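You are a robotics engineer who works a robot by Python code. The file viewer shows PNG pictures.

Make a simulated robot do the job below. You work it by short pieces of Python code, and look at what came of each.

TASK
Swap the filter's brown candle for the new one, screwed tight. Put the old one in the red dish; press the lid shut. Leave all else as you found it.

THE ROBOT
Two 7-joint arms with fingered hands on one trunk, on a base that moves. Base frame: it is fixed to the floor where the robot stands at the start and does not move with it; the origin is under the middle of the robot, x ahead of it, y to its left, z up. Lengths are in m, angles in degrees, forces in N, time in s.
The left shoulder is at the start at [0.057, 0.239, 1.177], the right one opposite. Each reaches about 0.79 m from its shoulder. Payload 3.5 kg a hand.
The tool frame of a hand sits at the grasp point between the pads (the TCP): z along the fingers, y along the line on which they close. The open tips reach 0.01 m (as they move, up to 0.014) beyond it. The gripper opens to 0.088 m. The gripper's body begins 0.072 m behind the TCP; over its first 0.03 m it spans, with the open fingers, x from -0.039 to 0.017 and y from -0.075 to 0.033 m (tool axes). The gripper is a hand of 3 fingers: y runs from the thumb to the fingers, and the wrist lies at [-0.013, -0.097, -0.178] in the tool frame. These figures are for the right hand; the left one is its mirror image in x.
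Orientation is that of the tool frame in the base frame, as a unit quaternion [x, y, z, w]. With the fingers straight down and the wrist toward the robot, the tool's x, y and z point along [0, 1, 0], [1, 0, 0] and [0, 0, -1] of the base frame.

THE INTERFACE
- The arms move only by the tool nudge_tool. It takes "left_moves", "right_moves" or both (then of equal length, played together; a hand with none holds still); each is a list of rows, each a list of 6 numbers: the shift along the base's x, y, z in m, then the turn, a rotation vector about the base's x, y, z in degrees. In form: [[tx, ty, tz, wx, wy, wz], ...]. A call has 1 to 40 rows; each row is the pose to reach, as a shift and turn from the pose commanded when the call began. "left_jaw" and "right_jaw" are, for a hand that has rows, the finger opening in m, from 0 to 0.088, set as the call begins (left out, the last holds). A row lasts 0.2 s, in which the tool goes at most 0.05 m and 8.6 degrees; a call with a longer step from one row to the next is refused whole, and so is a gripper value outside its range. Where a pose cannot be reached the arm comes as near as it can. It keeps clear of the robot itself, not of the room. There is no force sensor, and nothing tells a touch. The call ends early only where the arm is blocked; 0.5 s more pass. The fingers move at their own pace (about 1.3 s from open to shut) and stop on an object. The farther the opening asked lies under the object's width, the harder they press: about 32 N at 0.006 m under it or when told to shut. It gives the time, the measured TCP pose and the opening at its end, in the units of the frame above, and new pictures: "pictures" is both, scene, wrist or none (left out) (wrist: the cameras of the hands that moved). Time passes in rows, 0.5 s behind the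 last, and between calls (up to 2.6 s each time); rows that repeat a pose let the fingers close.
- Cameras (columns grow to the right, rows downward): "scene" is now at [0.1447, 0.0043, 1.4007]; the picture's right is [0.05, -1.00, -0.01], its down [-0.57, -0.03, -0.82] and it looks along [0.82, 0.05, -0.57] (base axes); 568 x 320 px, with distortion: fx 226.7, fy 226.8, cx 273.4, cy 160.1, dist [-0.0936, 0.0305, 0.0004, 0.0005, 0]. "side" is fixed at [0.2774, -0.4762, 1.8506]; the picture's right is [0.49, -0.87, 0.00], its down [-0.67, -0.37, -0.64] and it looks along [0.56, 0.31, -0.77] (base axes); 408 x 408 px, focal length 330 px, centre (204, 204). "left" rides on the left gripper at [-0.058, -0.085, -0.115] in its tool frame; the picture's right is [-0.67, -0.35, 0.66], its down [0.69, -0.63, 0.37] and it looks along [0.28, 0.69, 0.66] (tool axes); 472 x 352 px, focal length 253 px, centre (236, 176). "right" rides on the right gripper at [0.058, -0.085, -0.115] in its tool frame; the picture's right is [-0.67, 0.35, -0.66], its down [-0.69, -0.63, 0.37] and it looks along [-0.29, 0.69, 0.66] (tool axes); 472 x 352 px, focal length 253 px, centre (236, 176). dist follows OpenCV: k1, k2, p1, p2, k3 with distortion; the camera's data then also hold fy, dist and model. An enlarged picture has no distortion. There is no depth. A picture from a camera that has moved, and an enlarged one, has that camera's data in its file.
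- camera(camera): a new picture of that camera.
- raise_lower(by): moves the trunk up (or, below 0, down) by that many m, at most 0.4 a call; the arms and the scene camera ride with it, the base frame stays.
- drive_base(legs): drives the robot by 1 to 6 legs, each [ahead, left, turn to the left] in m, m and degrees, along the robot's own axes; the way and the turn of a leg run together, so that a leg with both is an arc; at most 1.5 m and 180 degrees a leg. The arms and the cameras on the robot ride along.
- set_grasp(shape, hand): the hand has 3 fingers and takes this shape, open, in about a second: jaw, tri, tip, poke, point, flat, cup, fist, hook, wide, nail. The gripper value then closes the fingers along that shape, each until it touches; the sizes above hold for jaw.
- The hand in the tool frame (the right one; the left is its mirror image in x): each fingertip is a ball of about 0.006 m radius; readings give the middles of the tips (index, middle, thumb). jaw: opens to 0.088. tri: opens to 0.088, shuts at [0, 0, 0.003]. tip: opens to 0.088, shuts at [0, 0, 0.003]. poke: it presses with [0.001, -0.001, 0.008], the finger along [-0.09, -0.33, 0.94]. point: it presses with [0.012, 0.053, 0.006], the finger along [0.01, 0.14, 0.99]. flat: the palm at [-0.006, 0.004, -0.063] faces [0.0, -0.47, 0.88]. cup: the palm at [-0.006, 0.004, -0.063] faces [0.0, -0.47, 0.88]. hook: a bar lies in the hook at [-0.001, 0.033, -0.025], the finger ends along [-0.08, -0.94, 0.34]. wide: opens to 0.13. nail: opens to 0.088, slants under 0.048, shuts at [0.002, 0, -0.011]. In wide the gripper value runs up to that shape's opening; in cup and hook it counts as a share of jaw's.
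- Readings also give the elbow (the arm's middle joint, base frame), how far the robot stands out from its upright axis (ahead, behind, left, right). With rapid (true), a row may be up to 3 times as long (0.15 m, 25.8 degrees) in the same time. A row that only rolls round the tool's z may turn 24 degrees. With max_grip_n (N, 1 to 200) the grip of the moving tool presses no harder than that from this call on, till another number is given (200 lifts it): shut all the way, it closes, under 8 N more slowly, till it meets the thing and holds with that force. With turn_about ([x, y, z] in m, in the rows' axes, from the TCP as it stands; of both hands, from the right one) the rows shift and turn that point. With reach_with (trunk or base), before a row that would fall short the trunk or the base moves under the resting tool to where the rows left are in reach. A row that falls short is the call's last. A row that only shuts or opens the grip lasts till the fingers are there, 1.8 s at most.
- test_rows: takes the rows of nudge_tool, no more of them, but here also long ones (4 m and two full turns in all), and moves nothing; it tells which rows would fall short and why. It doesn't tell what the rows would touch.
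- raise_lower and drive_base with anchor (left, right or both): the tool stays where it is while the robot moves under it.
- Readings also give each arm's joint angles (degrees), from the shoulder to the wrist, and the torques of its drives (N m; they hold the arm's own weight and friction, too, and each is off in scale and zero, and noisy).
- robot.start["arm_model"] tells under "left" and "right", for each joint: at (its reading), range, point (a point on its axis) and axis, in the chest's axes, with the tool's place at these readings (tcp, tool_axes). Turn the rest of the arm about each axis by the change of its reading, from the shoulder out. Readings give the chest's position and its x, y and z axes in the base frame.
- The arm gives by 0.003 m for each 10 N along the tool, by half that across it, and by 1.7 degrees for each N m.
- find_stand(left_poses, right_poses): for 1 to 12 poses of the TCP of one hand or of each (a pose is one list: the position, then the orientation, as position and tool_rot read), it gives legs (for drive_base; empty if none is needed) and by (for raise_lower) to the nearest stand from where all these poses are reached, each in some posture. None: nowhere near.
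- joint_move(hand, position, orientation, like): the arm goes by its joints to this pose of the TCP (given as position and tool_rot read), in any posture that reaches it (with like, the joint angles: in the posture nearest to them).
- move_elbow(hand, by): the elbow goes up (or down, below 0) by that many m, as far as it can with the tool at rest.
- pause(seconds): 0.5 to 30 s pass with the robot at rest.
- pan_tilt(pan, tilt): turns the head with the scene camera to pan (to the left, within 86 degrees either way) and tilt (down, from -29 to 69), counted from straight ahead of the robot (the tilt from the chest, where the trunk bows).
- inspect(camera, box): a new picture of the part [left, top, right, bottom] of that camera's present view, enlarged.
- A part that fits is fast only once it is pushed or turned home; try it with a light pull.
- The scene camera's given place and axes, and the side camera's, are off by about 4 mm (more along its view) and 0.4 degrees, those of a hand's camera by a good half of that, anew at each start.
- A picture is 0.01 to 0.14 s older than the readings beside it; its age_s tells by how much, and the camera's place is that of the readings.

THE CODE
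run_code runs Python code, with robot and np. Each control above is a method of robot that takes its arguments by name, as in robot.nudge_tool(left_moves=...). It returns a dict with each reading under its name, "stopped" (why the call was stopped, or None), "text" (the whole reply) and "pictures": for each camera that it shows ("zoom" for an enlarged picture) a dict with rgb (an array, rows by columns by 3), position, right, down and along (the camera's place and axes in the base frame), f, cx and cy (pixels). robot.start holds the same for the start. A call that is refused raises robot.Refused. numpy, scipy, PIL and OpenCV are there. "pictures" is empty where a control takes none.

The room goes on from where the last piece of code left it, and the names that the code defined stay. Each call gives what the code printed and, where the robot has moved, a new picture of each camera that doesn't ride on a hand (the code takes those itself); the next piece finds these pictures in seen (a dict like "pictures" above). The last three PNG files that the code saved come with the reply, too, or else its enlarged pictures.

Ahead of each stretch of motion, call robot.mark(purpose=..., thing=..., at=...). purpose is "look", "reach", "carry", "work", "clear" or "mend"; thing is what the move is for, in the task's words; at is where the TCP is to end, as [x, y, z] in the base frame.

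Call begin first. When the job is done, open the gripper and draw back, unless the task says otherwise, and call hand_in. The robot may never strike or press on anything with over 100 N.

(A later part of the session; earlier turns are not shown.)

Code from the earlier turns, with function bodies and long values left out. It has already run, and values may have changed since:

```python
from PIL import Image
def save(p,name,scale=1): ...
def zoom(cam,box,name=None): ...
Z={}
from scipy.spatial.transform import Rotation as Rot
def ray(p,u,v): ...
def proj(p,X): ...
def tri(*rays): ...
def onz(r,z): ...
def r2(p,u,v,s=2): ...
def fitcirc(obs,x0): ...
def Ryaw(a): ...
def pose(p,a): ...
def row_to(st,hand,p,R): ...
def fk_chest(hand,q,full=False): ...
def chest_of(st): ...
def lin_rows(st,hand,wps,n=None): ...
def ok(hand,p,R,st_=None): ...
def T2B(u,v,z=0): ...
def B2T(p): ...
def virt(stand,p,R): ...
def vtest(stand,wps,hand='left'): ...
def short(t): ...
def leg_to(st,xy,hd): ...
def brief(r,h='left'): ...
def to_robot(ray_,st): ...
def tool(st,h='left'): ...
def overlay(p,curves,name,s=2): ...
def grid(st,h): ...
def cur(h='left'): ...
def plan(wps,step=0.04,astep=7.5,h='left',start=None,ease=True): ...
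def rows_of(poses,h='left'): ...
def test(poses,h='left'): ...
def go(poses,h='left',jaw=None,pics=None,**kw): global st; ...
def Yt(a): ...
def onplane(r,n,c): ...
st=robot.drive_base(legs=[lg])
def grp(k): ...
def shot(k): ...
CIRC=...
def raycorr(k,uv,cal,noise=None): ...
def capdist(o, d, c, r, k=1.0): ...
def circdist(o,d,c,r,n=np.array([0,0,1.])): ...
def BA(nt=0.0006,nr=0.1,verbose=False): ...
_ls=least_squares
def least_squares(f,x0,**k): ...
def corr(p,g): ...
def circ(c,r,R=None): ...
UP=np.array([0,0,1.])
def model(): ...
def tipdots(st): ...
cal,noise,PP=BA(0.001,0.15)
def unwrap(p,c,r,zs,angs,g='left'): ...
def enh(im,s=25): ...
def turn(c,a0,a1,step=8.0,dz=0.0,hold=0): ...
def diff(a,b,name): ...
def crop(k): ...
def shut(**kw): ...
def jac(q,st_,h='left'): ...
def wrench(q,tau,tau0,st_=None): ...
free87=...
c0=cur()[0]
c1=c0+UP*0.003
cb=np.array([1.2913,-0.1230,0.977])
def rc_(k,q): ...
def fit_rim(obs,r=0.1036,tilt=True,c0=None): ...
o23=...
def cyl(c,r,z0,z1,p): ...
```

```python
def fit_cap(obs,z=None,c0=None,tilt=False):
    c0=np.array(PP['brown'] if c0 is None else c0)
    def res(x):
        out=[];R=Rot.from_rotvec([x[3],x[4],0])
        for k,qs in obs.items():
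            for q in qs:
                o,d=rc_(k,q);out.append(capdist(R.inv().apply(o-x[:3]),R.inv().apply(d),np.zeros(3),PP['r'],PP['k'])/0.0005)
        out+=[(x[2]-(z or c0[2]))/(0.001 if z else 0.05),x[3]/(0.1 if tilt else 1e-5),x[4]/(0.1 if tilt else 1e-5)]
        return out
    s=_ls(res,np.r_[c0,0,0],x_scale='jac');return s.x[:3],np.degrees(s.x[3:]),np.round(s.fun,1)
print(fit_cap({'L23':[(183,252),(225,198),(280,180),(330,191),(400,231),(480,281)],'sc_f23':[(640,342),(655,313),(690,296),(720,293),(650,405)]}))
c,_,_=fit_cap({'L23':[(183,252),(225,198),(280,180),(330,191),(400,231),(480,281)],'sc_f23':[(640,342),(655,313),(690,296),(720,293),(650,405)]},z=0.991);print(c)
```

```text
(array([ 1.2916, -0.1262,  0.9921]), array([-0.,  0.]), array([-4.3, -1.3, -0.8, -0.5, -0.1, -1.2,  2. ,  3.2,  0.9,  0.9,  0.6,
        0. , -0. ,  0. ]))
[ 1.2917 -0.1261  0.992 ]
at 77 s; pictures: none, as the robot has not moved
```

```python
cb=np.array([1.2917,-0.126,0.977])
ps=turn(cb,87,-58,8.4);print(test(ps).split('\n')[0]);go(ps)
Z['L24']=zoom('left',[150,110,452,352],'a.png');Z['sd_f24']=zoom('side',[195,95,305,205],'b.png');stL24=st
Z['L24b']=zoom('left',[280,200,380,352])
Image.fromarray(np.clip(Z['L24b']['rgb'].astype(float)*2.3,0,255).astype('uint8')).resize((1416,1056),Image.LANCZOS).save('c.png')
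Z['sc_f24']=zoom('scene',[205,100,280,160])
```

```text
every row is in reach
t 81.3 stopped None |pos [1.291, -0.1253, 0.9752] rot [0.982, 0.186, 0.001, 0.004] open 0.0635
  q [-1.5, 72.8, 75.0, 34.6, 91.7, -107.9, -28.9] tau [0.01, 17.92, 1.52, 4.64, 0.5, 0.24, 0.04] elbow [0.9829, -0.0365, 1.1067] base [0.4492, -0.0845, -80.4] chest [0.4499, -0.0928, 1.1733]
  err [-0.0007  0.0007 -0.0018] [-0.4294 -0.1978  0.0506]
at 81 s; pictures: scene, side, a.png, b.png, c.png
```

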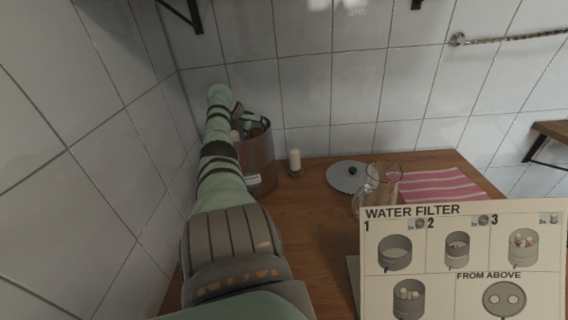

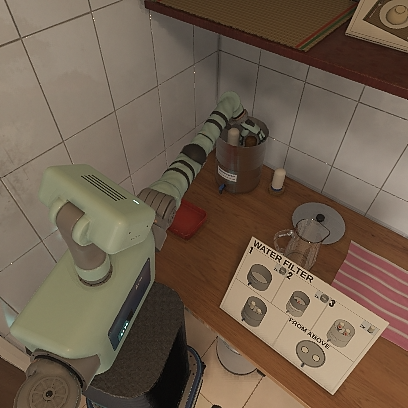

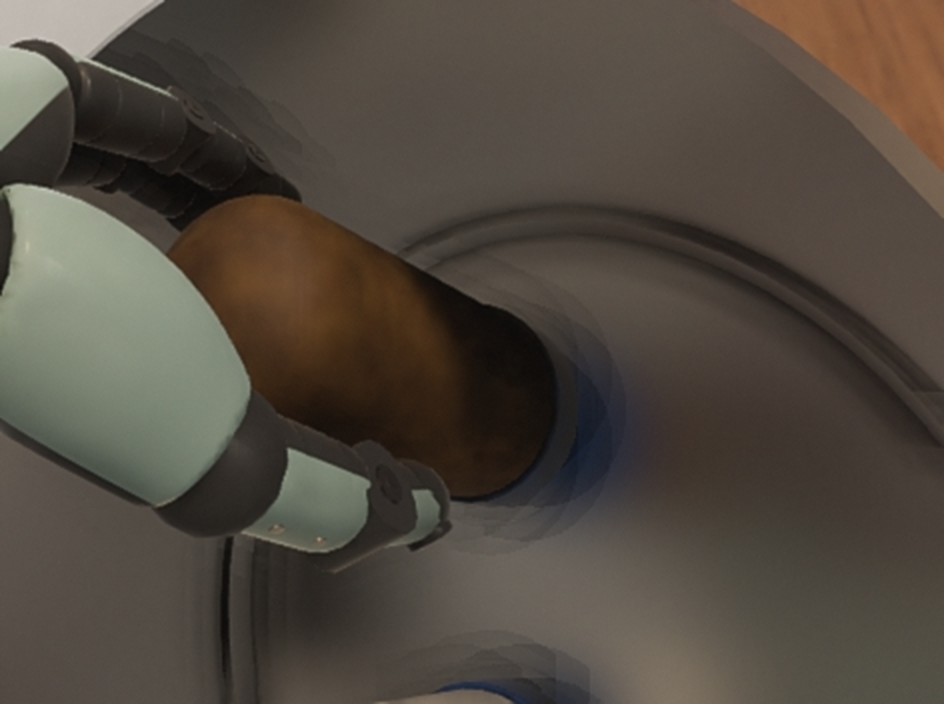

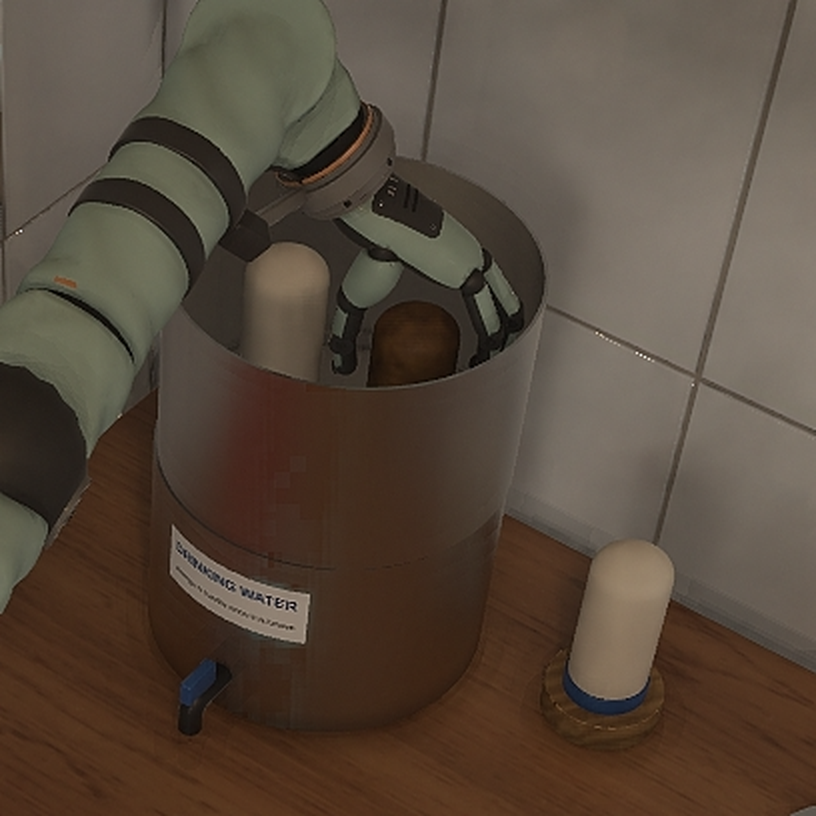

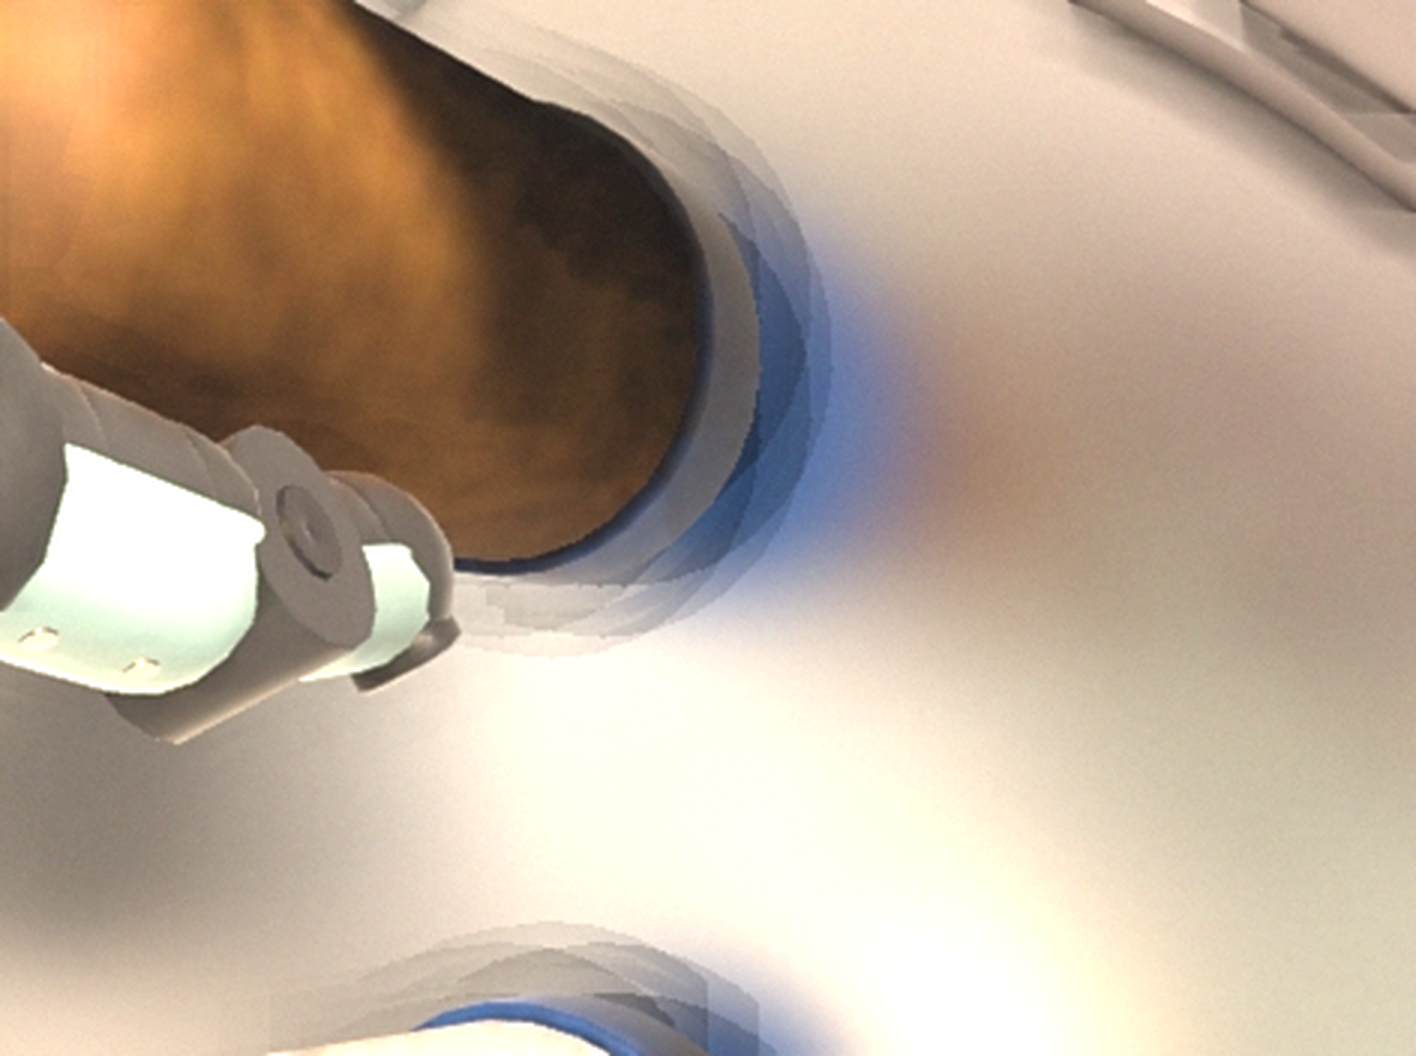

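```python
from scipy.ndimage import map_coordinates, gaussian_filter
def gray(k,ch=None):
    a=Z[k]['rgb'].astype(float);return np.log(a+12)
def sil_point(o,d,c):
    S=np.array([1,1,1/PP['k']]);o2=(o-c)*S;d2=d*S
    t=-(o2[:2]@d2[:2])/(d2[:2]@d2[:2])
    if (o2+t*d2)[2]>0: t=-(o2@d2)/(d2@d2)
    return o+t*d
# reference = state 4
refL={'brown':[(185,243),(205,217),(240,196),(275,192),(310,200),(350,224),(390,247),(440,277)],
 'brownb':[(558,370),(562,400),(556,435),(535,465),(500,487),(460,491)],
 'floor':[(470,218),(520,203),(600,200),(680,219),(760,256),(840,310),(900,362),(230,560),(228,620),(230,680)],
 'whiteb':[(465,681),(490,679),(515,686)],'white':[(390,697),(425,692)],
 'rim':[(95,42),(120,18),(830,24),(880,62),(925,100)]}
refS={'brown':[(366,332),(375,313),(392,304),(410,302),(430,306),(446,319),(452,340),(363,360)],
 'white':[(275,241),(295,245),(312,257),(320,280),(317,320),(312,355),(234,310),(233,335)],
 'rim':[(420,160),(470,182),(510,213),(538,270),(520,322),(480,358),(430,380),(370,387),(300,382),(250,367),(205,338)]}
def X3(k,name,q):
    o,d=rc_(k,q)
    if name in('brown','white'): return sil_point(o,d,PP[name])
    z={'brownb':0.910,'whiteb':0.910,'floor':0.895,'rim':1.022}[name];return onz((o,d),z)
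def prof(k,uv,n,t):
    g=gaussian_filter(gray(k),(0.8,0.8,0));tg=np.array([-n[1],n[0]])
    pts=uv[None,None]+t[:,None,None]*n+np.arange(-3,4)[None,:,None]*tg
    v=np.stack([map_coordinates(g[...,c],[pts[...,1],pts[...,0]],order=1,mode='nearest').mean(1) for c in range(3)],1)
    return np.gradient(v,axis=0)
feats=[]
for k,g,ref in (('L4','left',refL),('sd_f4','side',refS)):
    G=gaussian_filter(gray(k).sum(2),1.0);gy,gx=np.gradient(G)
    for name,qs in ref.items():
        for q in qs:
            uv=(np.array(q)+.5)/2-.5;u,v=int(round(uv[0])),int(round(uv[1]))
            w=np.s_[max(v-4,0):v+5,max(u-4,0):u+5];T=np.array([[np.sum(gx[w]**2),np.sum(gx[w]*gy[w])],[np.sum(gx[w]*gy[w]),np.sum(gy[w]**2)]])
            n=np.linalg.eigh(T)[1][:,1];feats.append((g,name,X3(k,name,q),n,prof(k,uv,n,np.arange(-4,4.01,.25))))
def move(X,name,x):
    if name.startswith('brown'):
        b0=np.array([*PP['brown'][:2],0.895]);X=b0+Rot.from_rotvec([x[4],x[5],0]).apply(X-b0)+UP*x[3]
    c=np.array([*PP['rim'][:2],0.89]);return c+Rot.from_rotvec([x[13],x[14],x[2]]).apply(X-c)+[x[0],x[1],x[12]]
def state_fit(kl,ks,x0=None,lift=1e-5):
    cams={'left':corr(Z[kl],'left'),'side':corr(Z[ks],'side')};key={'left':kl,'side':ks}
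    def pr(g,name,X,x):
        X=move(X,name,x)
        if g=='left': o=cams[g]['position'];X=o+Rot.from_rotvec(x[9:12]).apply(X-o)+x[6:9]
        return proj(cams[g],X)[0]
    x=np.zeros(15)
    if x0 is not None: x[:2]=x0
    for rng in (9,3):
        obs=[]
        for g,name,X,n,P0 in feats:
            uv=pr(g,name,X,x);rr=rng*(2 if name=='rim' and g=='left' else 1);t=np.arange(-4-rr,4+rr+.01,.25);P=prof(key[g],uv,n,t)
            cc=np.array([np.sum(P[i:i+33]*P0)/(np.linalg.norm(P[i:i+33])*np.linalg.norm(P0)+1e-9) for i in range(len(t)-32)])
            i=int(np.argmax(cc))
            if cc[i]>0.85 and 0<i<len(cc)-1: obs.append((g,name,X,n,uv+n*(t[i]+4+.25*0.5*(cc[i-1]-cc[i+1])/(cc[i-1]-2*cc[i]+cc[i+1]))))
        f=lambda x:np.r_[[(pr(g,name,X,x)-uv)@n/0.3 for g,name,X,n,uv in obs],x[6:9]/0.0015,x[9:12]/0.004,x[4:6]/0.05,x[12]/lift,x[13:15]/(lift*10)]
        s=_ls(f,x,x_scale='jac',loss='soft_l1');x=s.x
    sd=np.sqrt(np.diag(np.linalg.inv(s.jac.T@s.jac)))
    print(kl,len(obs),'tank mm',np.round(x[:2]*1e3,1),'yaw',np.round(np.degrees(x[2]),2),'rise mm %.2f+-%.2f'%(x[3]*1e3,sd[3]*1e3),'lean',np.round(np.degrees(x[4:6]),2),'lift',np.round(x[12]*1e3,1),'rms %.2f'%np.std(s.fun))
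    return x
for n_ in (4,7,11,15,19,20): state_fit('L%d'%n_,'sd_f%d'%n_)
state_fit('L21','sd_f21',lift=0.003)
x24=state_fit('L24','sd_f24',x0=[0.002,-0.005])
```

```text
L4 61 tank mm [ 0.1 -0.1] yaw -0.01 rise mm -0.00+-0.19 lean [0.   0.01] lift 0.0 rms 0.04
L7 56 tank mm [-2.5 -0.1] yaw -0.43 rise mm 0.41+-0.27 lean [0.13 0.17] lift 0.0 rms 1.06
L11 55 tank mm [-1.3 -2.2] yaw -0.45 rise mm 1.35+-0.27 lean [-0.1  -0.21] lift -0.0 rms 1.09
L15 54 tank mm [ 0.  -0.5] yaw -0.12 rise mm 2.01+-0.25 lean [ 0.09 -0.02] lift 0.0 rms 0.46
L19 56 tank mm [-2.4 -0. ] yaw -2.48 rise mm 2.51+-0.28 lean [-0.04  0.05] lift -0.0 rms 1.59
L20 56 tank mm [-2.6 -0.2] yaw -2.93 rise mm 2.93+-0.23 lean [-0.09  0.01] lift 0.0 rms 0.94
L21 57 tank mm [-0.   0.5] yaw -2.0 rise mm 2.76+-0.25 lean [-0.13 -0.05] lift 0.0 rms 0.91
L24 51 tank mm [ 0.7 -4.2] yaw -1.63 rise mm 3.40+-0.27 lean [-0.03  0.06] lift 0.0 rms 0.88
at 81 s; pictures: none, as the robot has not moved
```

```python
def unscrew_stroke(c,tag):
    go([(c,Yt(-58))],jaw=0.0)
    if st['left_opening']>0.046: go([cur()]*2)
    ps=turn(c,-58,87,8.4)
    ps=[(p+UP*min(0.002,0.0007*(i+1))+UP*0.002*i/(len(ps)-1),R) for i,(p,R) in enumerate(ps)]
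    go(ps)
    print('wrench',np.round(wrench(st['left_joint angles'],st['left_joint torques'],free87),2))
    Z['Le'+tag]=zoom('left',[150,110,452,352],'a.png');Z['sd_e'+tag]=zoom('side',[195,95,305,205],'b.png')
free87=np.array([4.1,16.2,-0.8,4.4,-0.33,0,0.045])
cb=np.array([1.2912,-0.1255,0.978])
unscrew_stroke(cb,'6')
```

```text
t 82.0 stopped None |pos [1.2901, -0.1255, 0.9779] rot [0.982, 0.188, 0.002, 0.002] open 0.0525
  q [-1.9, 72.6, 75.3, 35.1, 91.8, -108.1, -28.4] tau [0.25, 17.85, 1.44, 3.84, 0.51, 0.29, 0.02] elbow [0.9815, -0.0381, 1.105] base [0.4492, -0.0845, -80.4] chest [0.4499, -0.0926, 1.1733]
  err [-0.0011  0.     -0.0001] [-0.1827 -0.2678  0.2758]
t 82.9 stopped None |pos [1.2901, -0.1252, 0.9776] rot [0.982, 0.188, 0.001, 0.002] open 0.0378
  q [-1.8, 72.8, 75.3, 34.7, 91.7, -108.0, -28.7] tau [-0.11, 19.06, 1.98, 4.72, 0.52, 0.47, -0.09] elbow [0.98, -0.0382, 1.1048] base [0.4491, -0.0845, -80.4] chest [0.4495, -0.0928, 1.1733]
  err [-0.0011  0.0003 -0.0004] [-0.204  -0.1552  0.2758]
t 87.2 stopped None |pos [1.2926, -0.1258, 0.9786] rot [0.116, 0.993, 0.0, -0.001] open 0.0318
  q [31.2, 67.3, 55.9, 38.0, 19.4, -132.8, 128.9] tau [5.31, 19.78, -1.29, 6.31, -0.77, -0.2, 0.04] elbow [0.9784, -0.1513, 1.0985] base [0.4492, -0.0845, -80.4] chest [0.4504, -0.0915, 1.1731]
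  err [ 0.0014 -0.0003 -0.0034] [0.0136 0.1138 0.2741]
wrench [ 0.09 -1.08  6.89  0.01  0.08 -0.01]
at 87 s; pictures: scene, side, a.png, b.png
```

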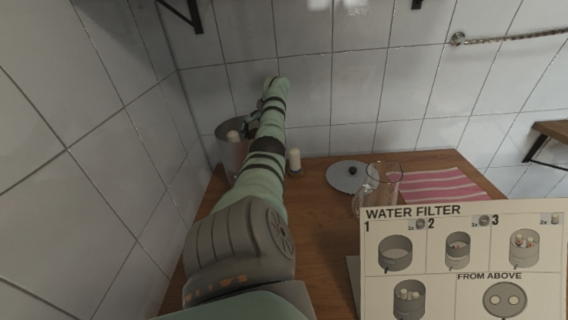

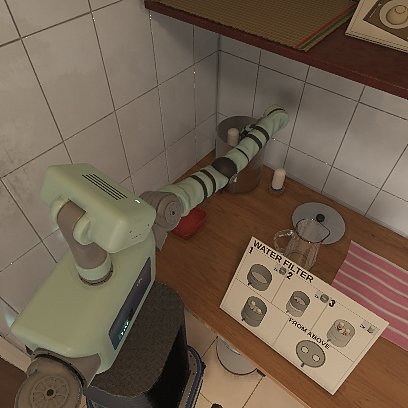

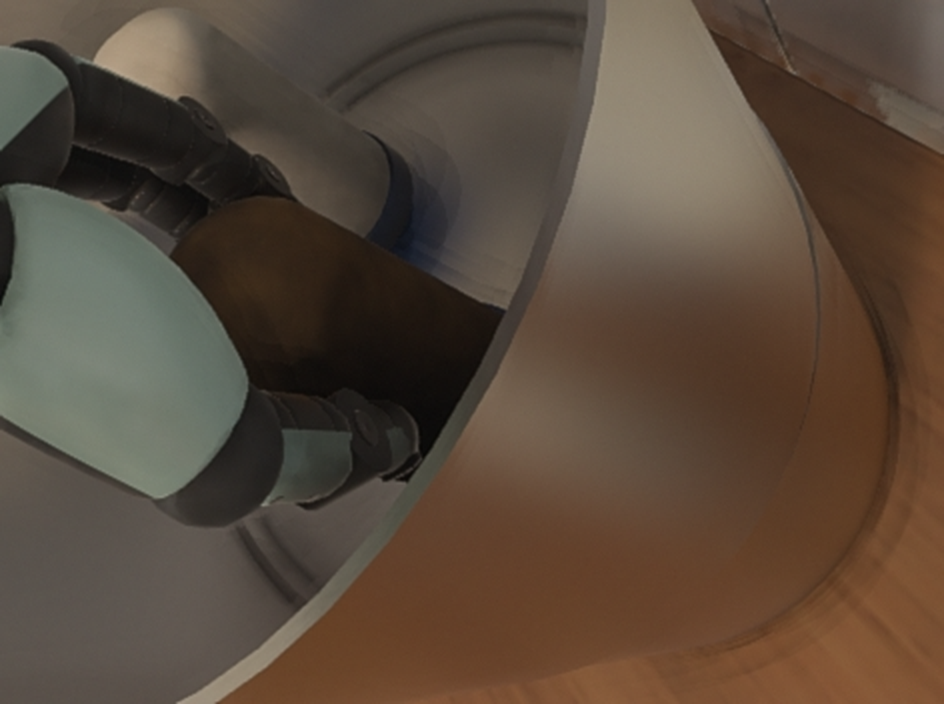

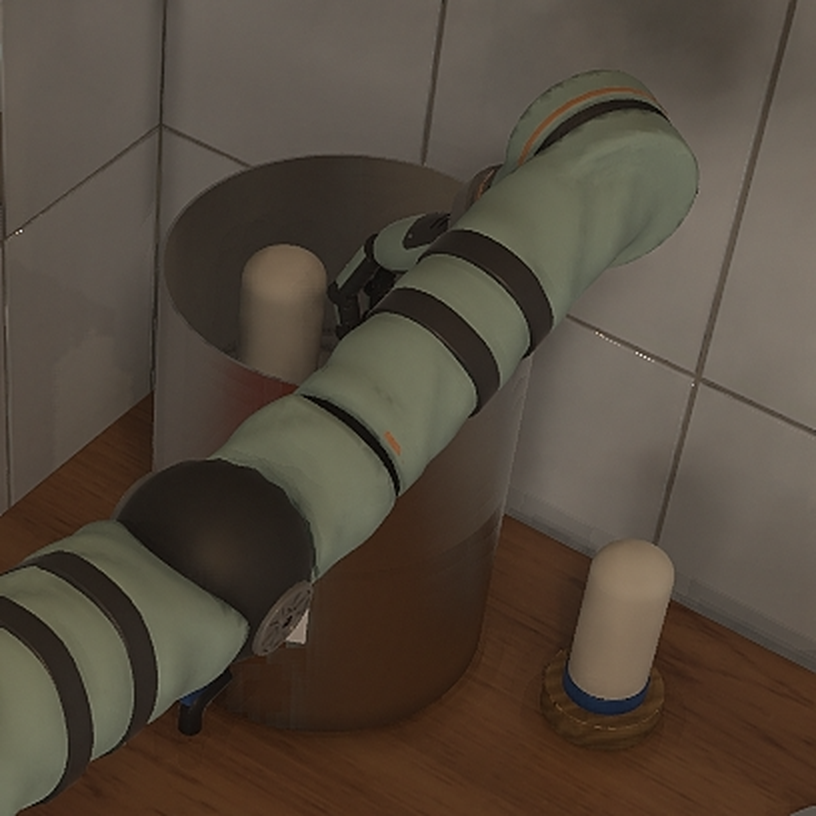

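```python
def back(c,a0,a1,tag,x0):
    c0=cur()[0]
    go([cur()],jaw=0.061)
    if st['left_opening']<0.055: go([cur()]*2)
    ps=turn(c,a0,a1,8.4)
    ps=[(p+(c0-c)*max(0,1-(i+1)/5),R) for i,(p,R) in enumerate(ps)]
    go(ps)
    Z['L'+tag]=zoom('left',[150,110,452,352]);Z['sd_f'+tag]=zoom('side',[195,95,305,205])
    return state_fit('L'+tag,'sd_f'+tag,x0=x0) if a1<0 else None
cb=np.array([1.2912,-0.1255,0.979])
x25=back(cb,87,-58,'25',x24[:2])
print(move(PP['brown'],'brown',x25))
unscrew_stroke(cb,'7')
```

```text
t 88.7 stopped None |pos [1.2908, -0.1252, 0.9803] rot [0.117, 0.993, 0.0, -0.001] open 0.0603
  q [31.2, 67.4, 55.9, 38.0, 19.5, -132.8, 128.6] tau [4.06, 16.07, -0.22, 4.4, -0.29, -0.04, 0.02] elbow [0.9807, -0.1488, 1.0984] base [0.4491, -0.0845, -80.4] chest [0.4496, -0.0908, 1.172]
  err [-0.0004  0.0003 -0.0017] [0.0136 0.1138 0.1602]
t 93.0 stopped None |pos [1.2896, -0.1261, 0.9771] rot [0.982, 0.187, -0.001, 0.001] open 0.0605
  q [-2.6, 72.9, 74.1, 35.0, 93.2, -107.7, -28.2] tau [-0.01, 17.78, 2.02, 4.01, 0.55, 0.29, 0.0] elbow [0.9828, -0.0326, 1.1115] base [0.4492, -0.0845, -80.4] chest [0.4487, -0.0912, 1.1743]
  err [-0.0016 -0.0006 -0.0019] [-0.1339  0.0914  0.1632]
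L25 52 tank mm [-3.  -3.6] yaw -3.0 rise mm 4.25+-0.28 lean [0.03 0.02] lift 0.0 rms 0.82
[ 1.2868 -0.125   0.9942]
t 94.3 stopped None |pos [1.2899, -0.1265, 0.9772] rot [0.982, 0.188, -0.001, 0.001] open 0.0409
  q [-2.6, 72.9, 74.0, 35.1, 93.1, -107.6, -28.0] tau [-0.18, 17.45, 2.28, 4.03, 0.63, 0.21, -0.03] elbow [0.9828, -0.0326, 1.1115] base [0.4492, -0.0845, -80.4] chest [0.4489, -0.0914, 1.1743]
  err [-0.0013 -0.001  -0.0018] [-0.1339  0.0913  0.2758]
t 98.5 stopped None |pos [1.292, -0.1252, 0.9798] rot [0.116, 0.993, 0.004, -0.001] open 0.0308
  q [30.4, 68.6, 53.0, 36.6, 23.2, -133.0, 130.3] tau [5.33, 21.35, -0.76, 7.12, -1.24, 0.18, 0.19] elbow [0.9836, -0.1457, 1.1022] base [0.4491, -0.0845, -80.4] chest [0.4487, -0.0924, 1.1725]
  err [ 0.0008  0.0003 -0.0032] [0.4688 0.0595 0.2741]
wrench [ 5.11  0.87  7.9  -0.09  0.07 -0.05]
at 99 s; pictures: scene, side, a.png, b.png
```

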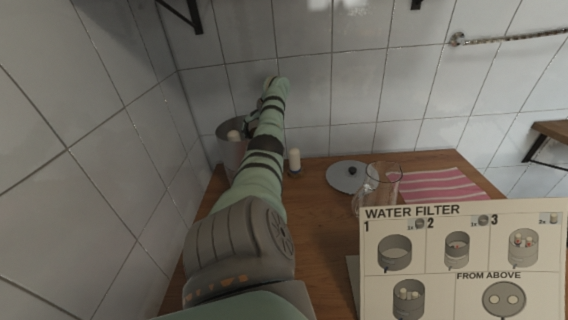

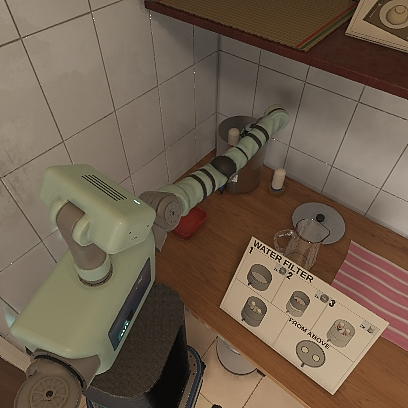

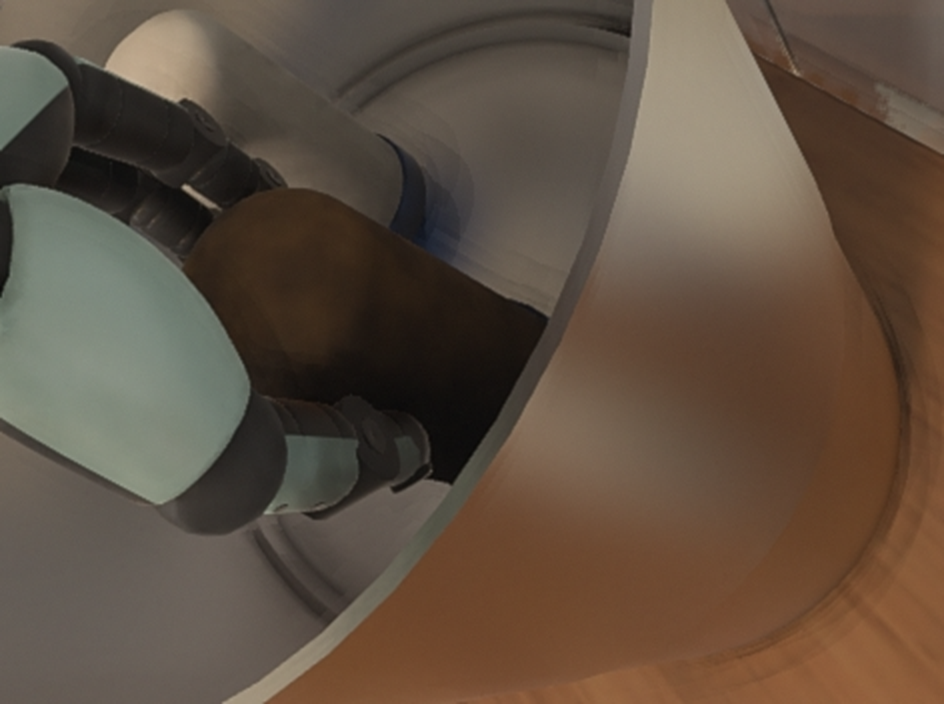

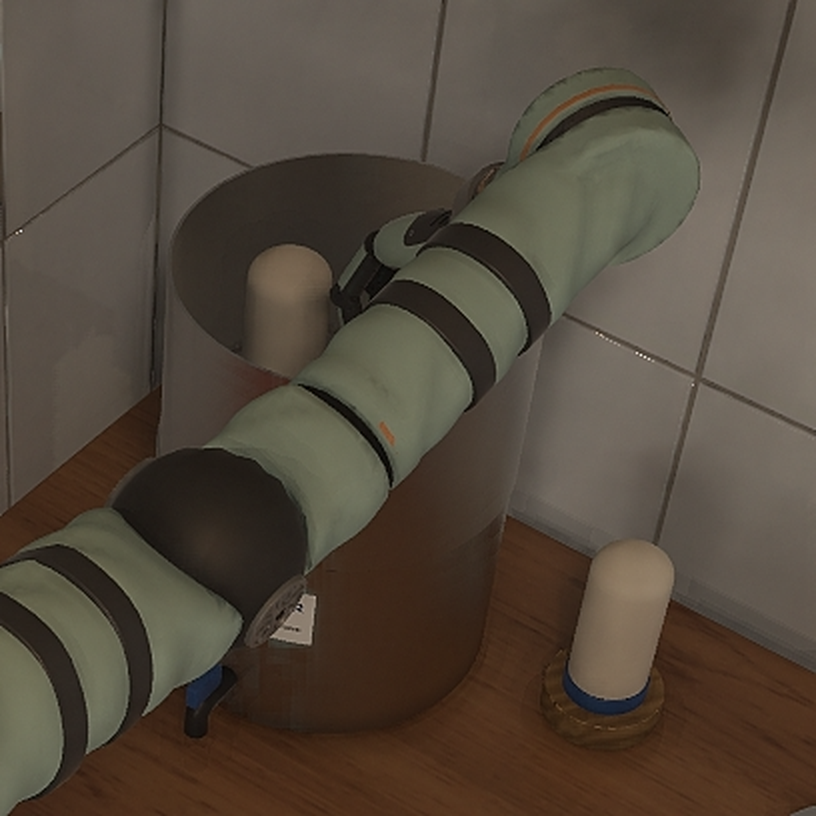

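```python
cb=np.array([1.290,-0.128,0.980])
x26=back(cb,87,-58,'26',[0.001,-0.007])
cc=move(PP['brown'],'brown',x26);print(cc,x26[6:9])
save(Z['L26'],'a.png',2);save(Z['sd_f26'],'b.png',2)
```

```text
t 100.0 stopped None |pos [1.2917, -0.1267, 0.9829] rot [0.119, 0.993, 0.003, -0.001] open 0.0626
  q [30.6, 68.9, 52.9, 36.4, 23.3, -133.0, 129.9] tau [3.78, 16.35, -0.39, 4.19, -0.38, 0.04, -0.04] elbow [0.9862, -0.1433, 1.1007] base [0.4492, -0.0845, -80.4] chest [0.4483, -0.0924, 1.1725]
  err [ 0.0005 -0.0012 -0.0001] [ 0.3549  0.0731 -0.0673]
t 104.3 stopped None |pos [1.2919, -0.1277, 0.9782] rot [0.982, 0.188, -0.002, 0.003] open 0.062
  q [-3.1, 73.4, 72.5, 34.7, 94.8, -106.7, -28.0] tau [-0.29, 17.37, 1.38, 4.23, 0.49, 0.33, 0.0] elbow [0.9827, -0.0322, 1.1113] base [0.4492, -0.0845, -80.4] chest [0.4485, -0.092, 1.1721]
  err [ 0.0019  0.0003 -0.0018] [-0.3804  0.1614  0.2758]
L26 54 tank mm [ 0.1 -6.6] yaw -0.77 rise mm 4.87+-0.28 lean [-0.04 -0.1 ] lift 0.0 rms 0.68
[ 1.2913 -0.1281  0.9948] [-0.0004 -0.0017  0.0005]
at 104 s; pictures: scene, side, a.png, b.png
```

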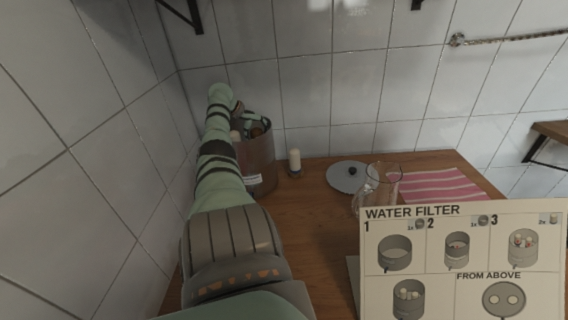

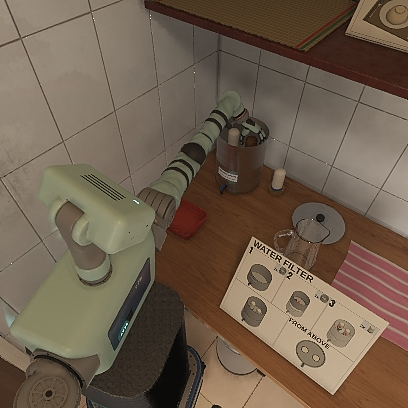

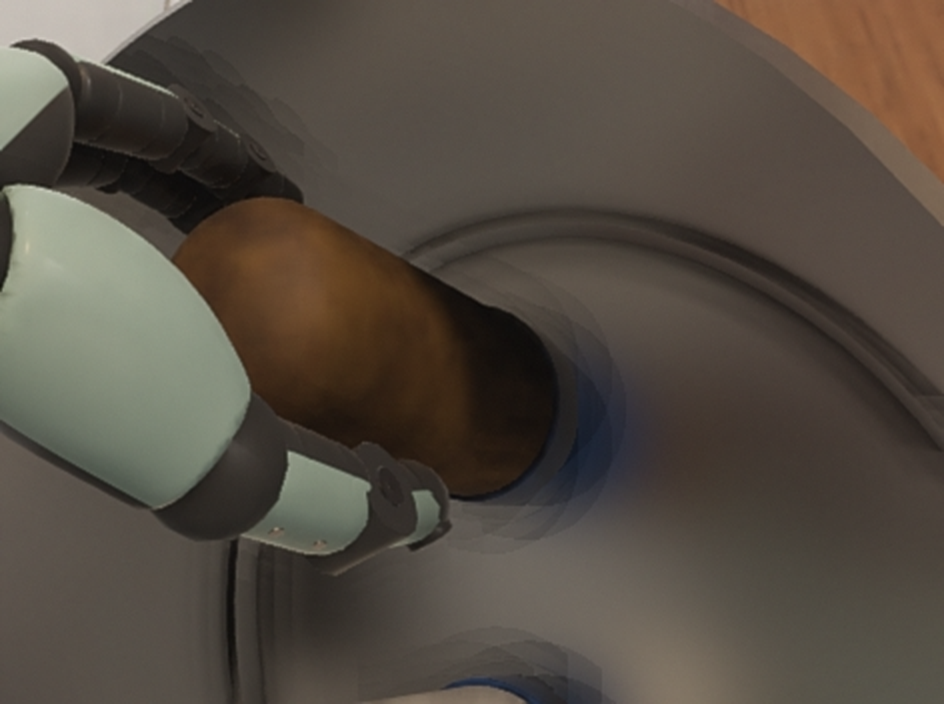

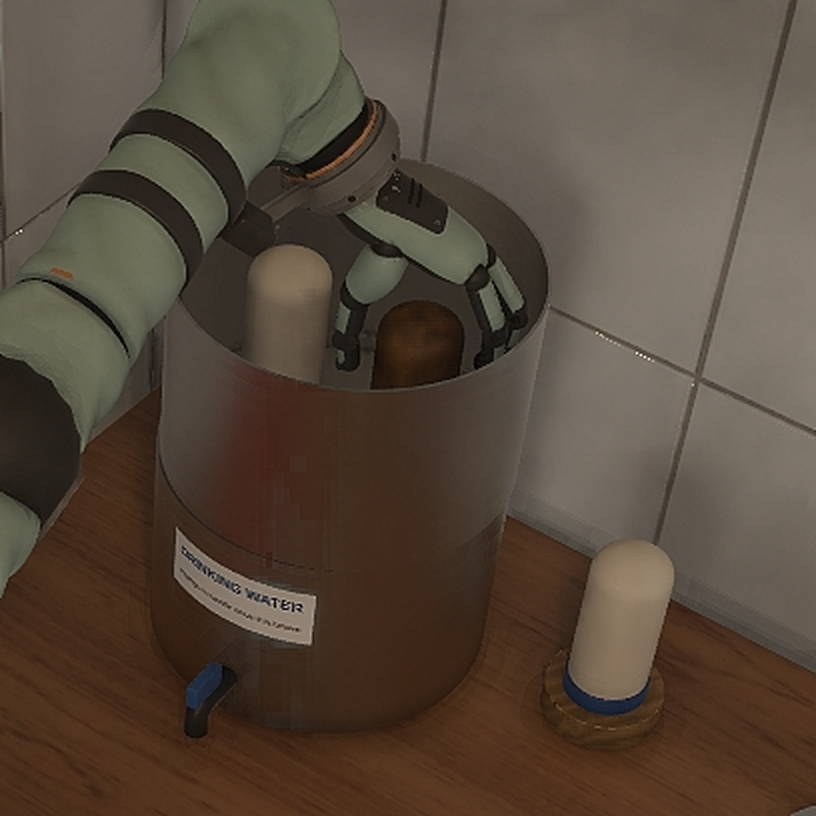

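```python
cb=np.array([1.2905,-0.128,0.980])
unscrew_stroke(cb,'8')
```

```text
t 105.8 stopped None |pos [1.2923, -0.1274, 0.9778] rot [0.982, 0.189, -0.001, 0.001] open 0.038
  q [-3.1, 73.5, 72.4, 34.4, 94.6, -106.6, -28.2] tau [-0.48, 18.04, 2.19, 4.51, 0.34, 0.36, 0.01] elbow [0.9815, -0.0346, 1.1136] base [0.4492, -0.0845, -80.4] chest [0.4485, -0.0921, 1.1721]
  err [ 0.0018  0.0006 -0.0022] [-0.1339  0.0913  0.3884]
t 110.1 stopped None |pos [1.2907, -0.1283, 0.982] rot [0.115, 0.993, 0.005, 0.0] open 0.0324
  q [29.6, 68.8, 50.8, 37.2, 27.0, -134.8, 132.4] tau [4.94, 16.79, 0.3, 5.14, 0.14, 0.13, 0.0] elbow [0.9804, -0.1436, 1.1027] base [0.4491, -0.0845, -80.4] chest [0.4495, -0.0911, 1.1743]
  err [ 0.0002 -0.0003 -0.002 ] [ 0.5691 -0.0679  0.3879]
wrench [-2.03  0.16  2.26 -0.7   0.05 -0.08]
at 110 s; pictures: scene, side, a.png, b.png
```

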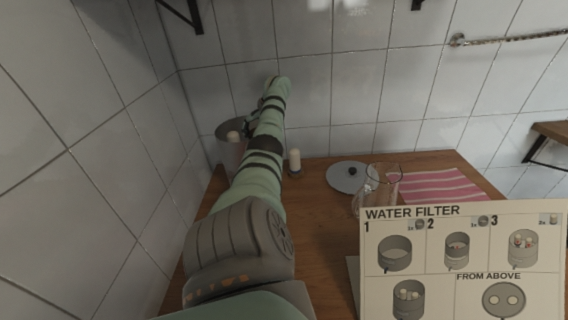

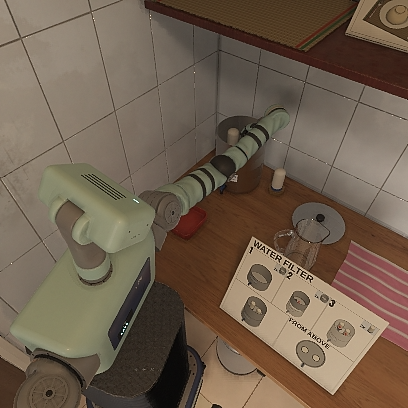

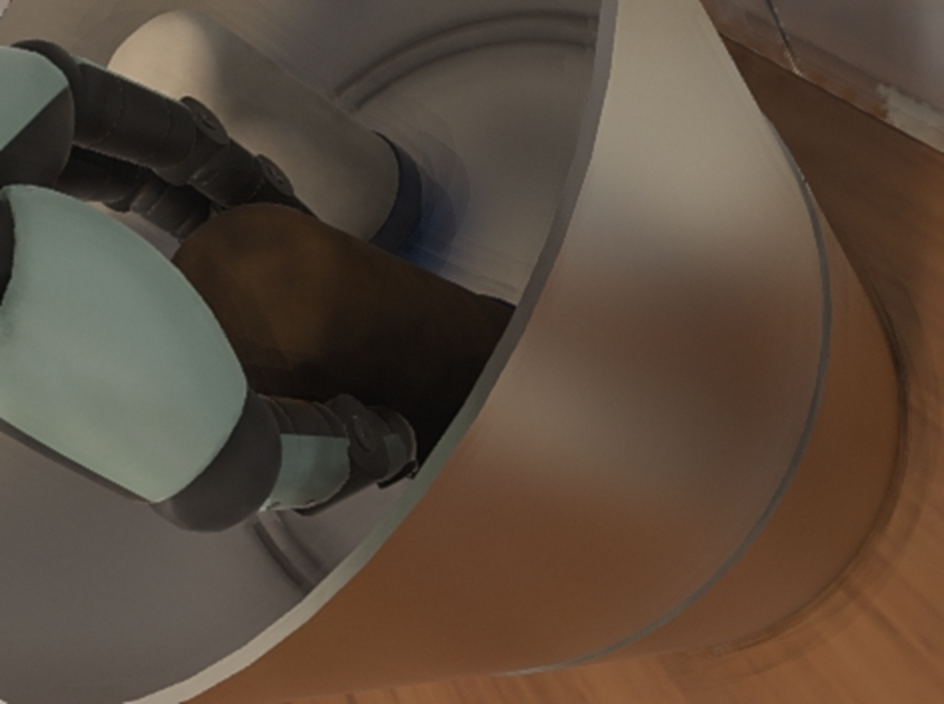

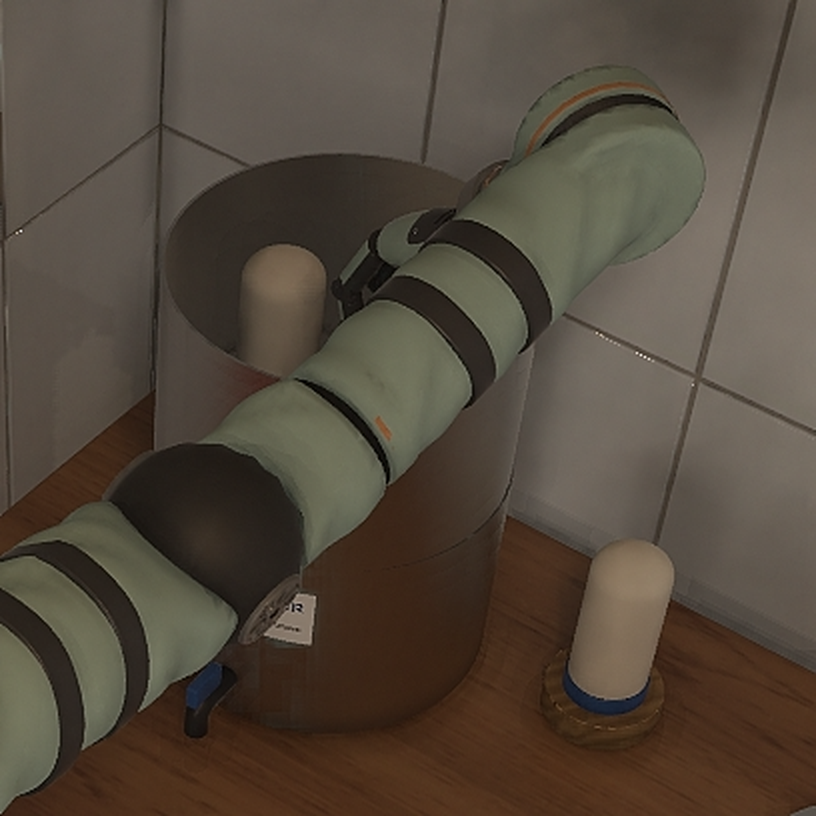

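```python
c0=cur()[0]
robot.mark(purpose='carry',thing='brown candle',at=list(map(float,c0+0.16*UP)))
go([(c0+UP*d,Yt(87-a)) for d,a in ((0.002,0),(0.005,0),(0.009,0))])
print('wrench',np.round(wrench(st['left_joint angles'],st['left_joint torques'],free87),2))
Z['L27']=zoom('left',[150,110,452,352],'a.png');Z['sd_f27']=zoom('side',[195,95,305,205],'b.png');diff('sd_e8','sd_f27','c.png')
```

```text
t 111.3 stopped None |pos [1.291, -0.1272, 0.9905] rot [0.117, 0.993, 0.001, -0.001] open 0.032
  q [30.0, 69.4, 51.5, 37.5, 27.1, -135.7, 132.0] tau [4.31, 18.05, 0.18, 5.15, -0.63, -0.15, 0.02] elbow [0.9833, -0.1444, 1.1034] base [0.4492, -0.0845, -80.4] chest [0.4494, -0.0914, 1.1743]
  err [ 0.0005  0.0008 -0.0025] [0.1274 0.1002 0.1602]
wrench [ 0.38  2.75  2.96 -0.48  0.09 -0.09]
at 111 s; pictures: scene, side, a.png, b.png, c.png
```

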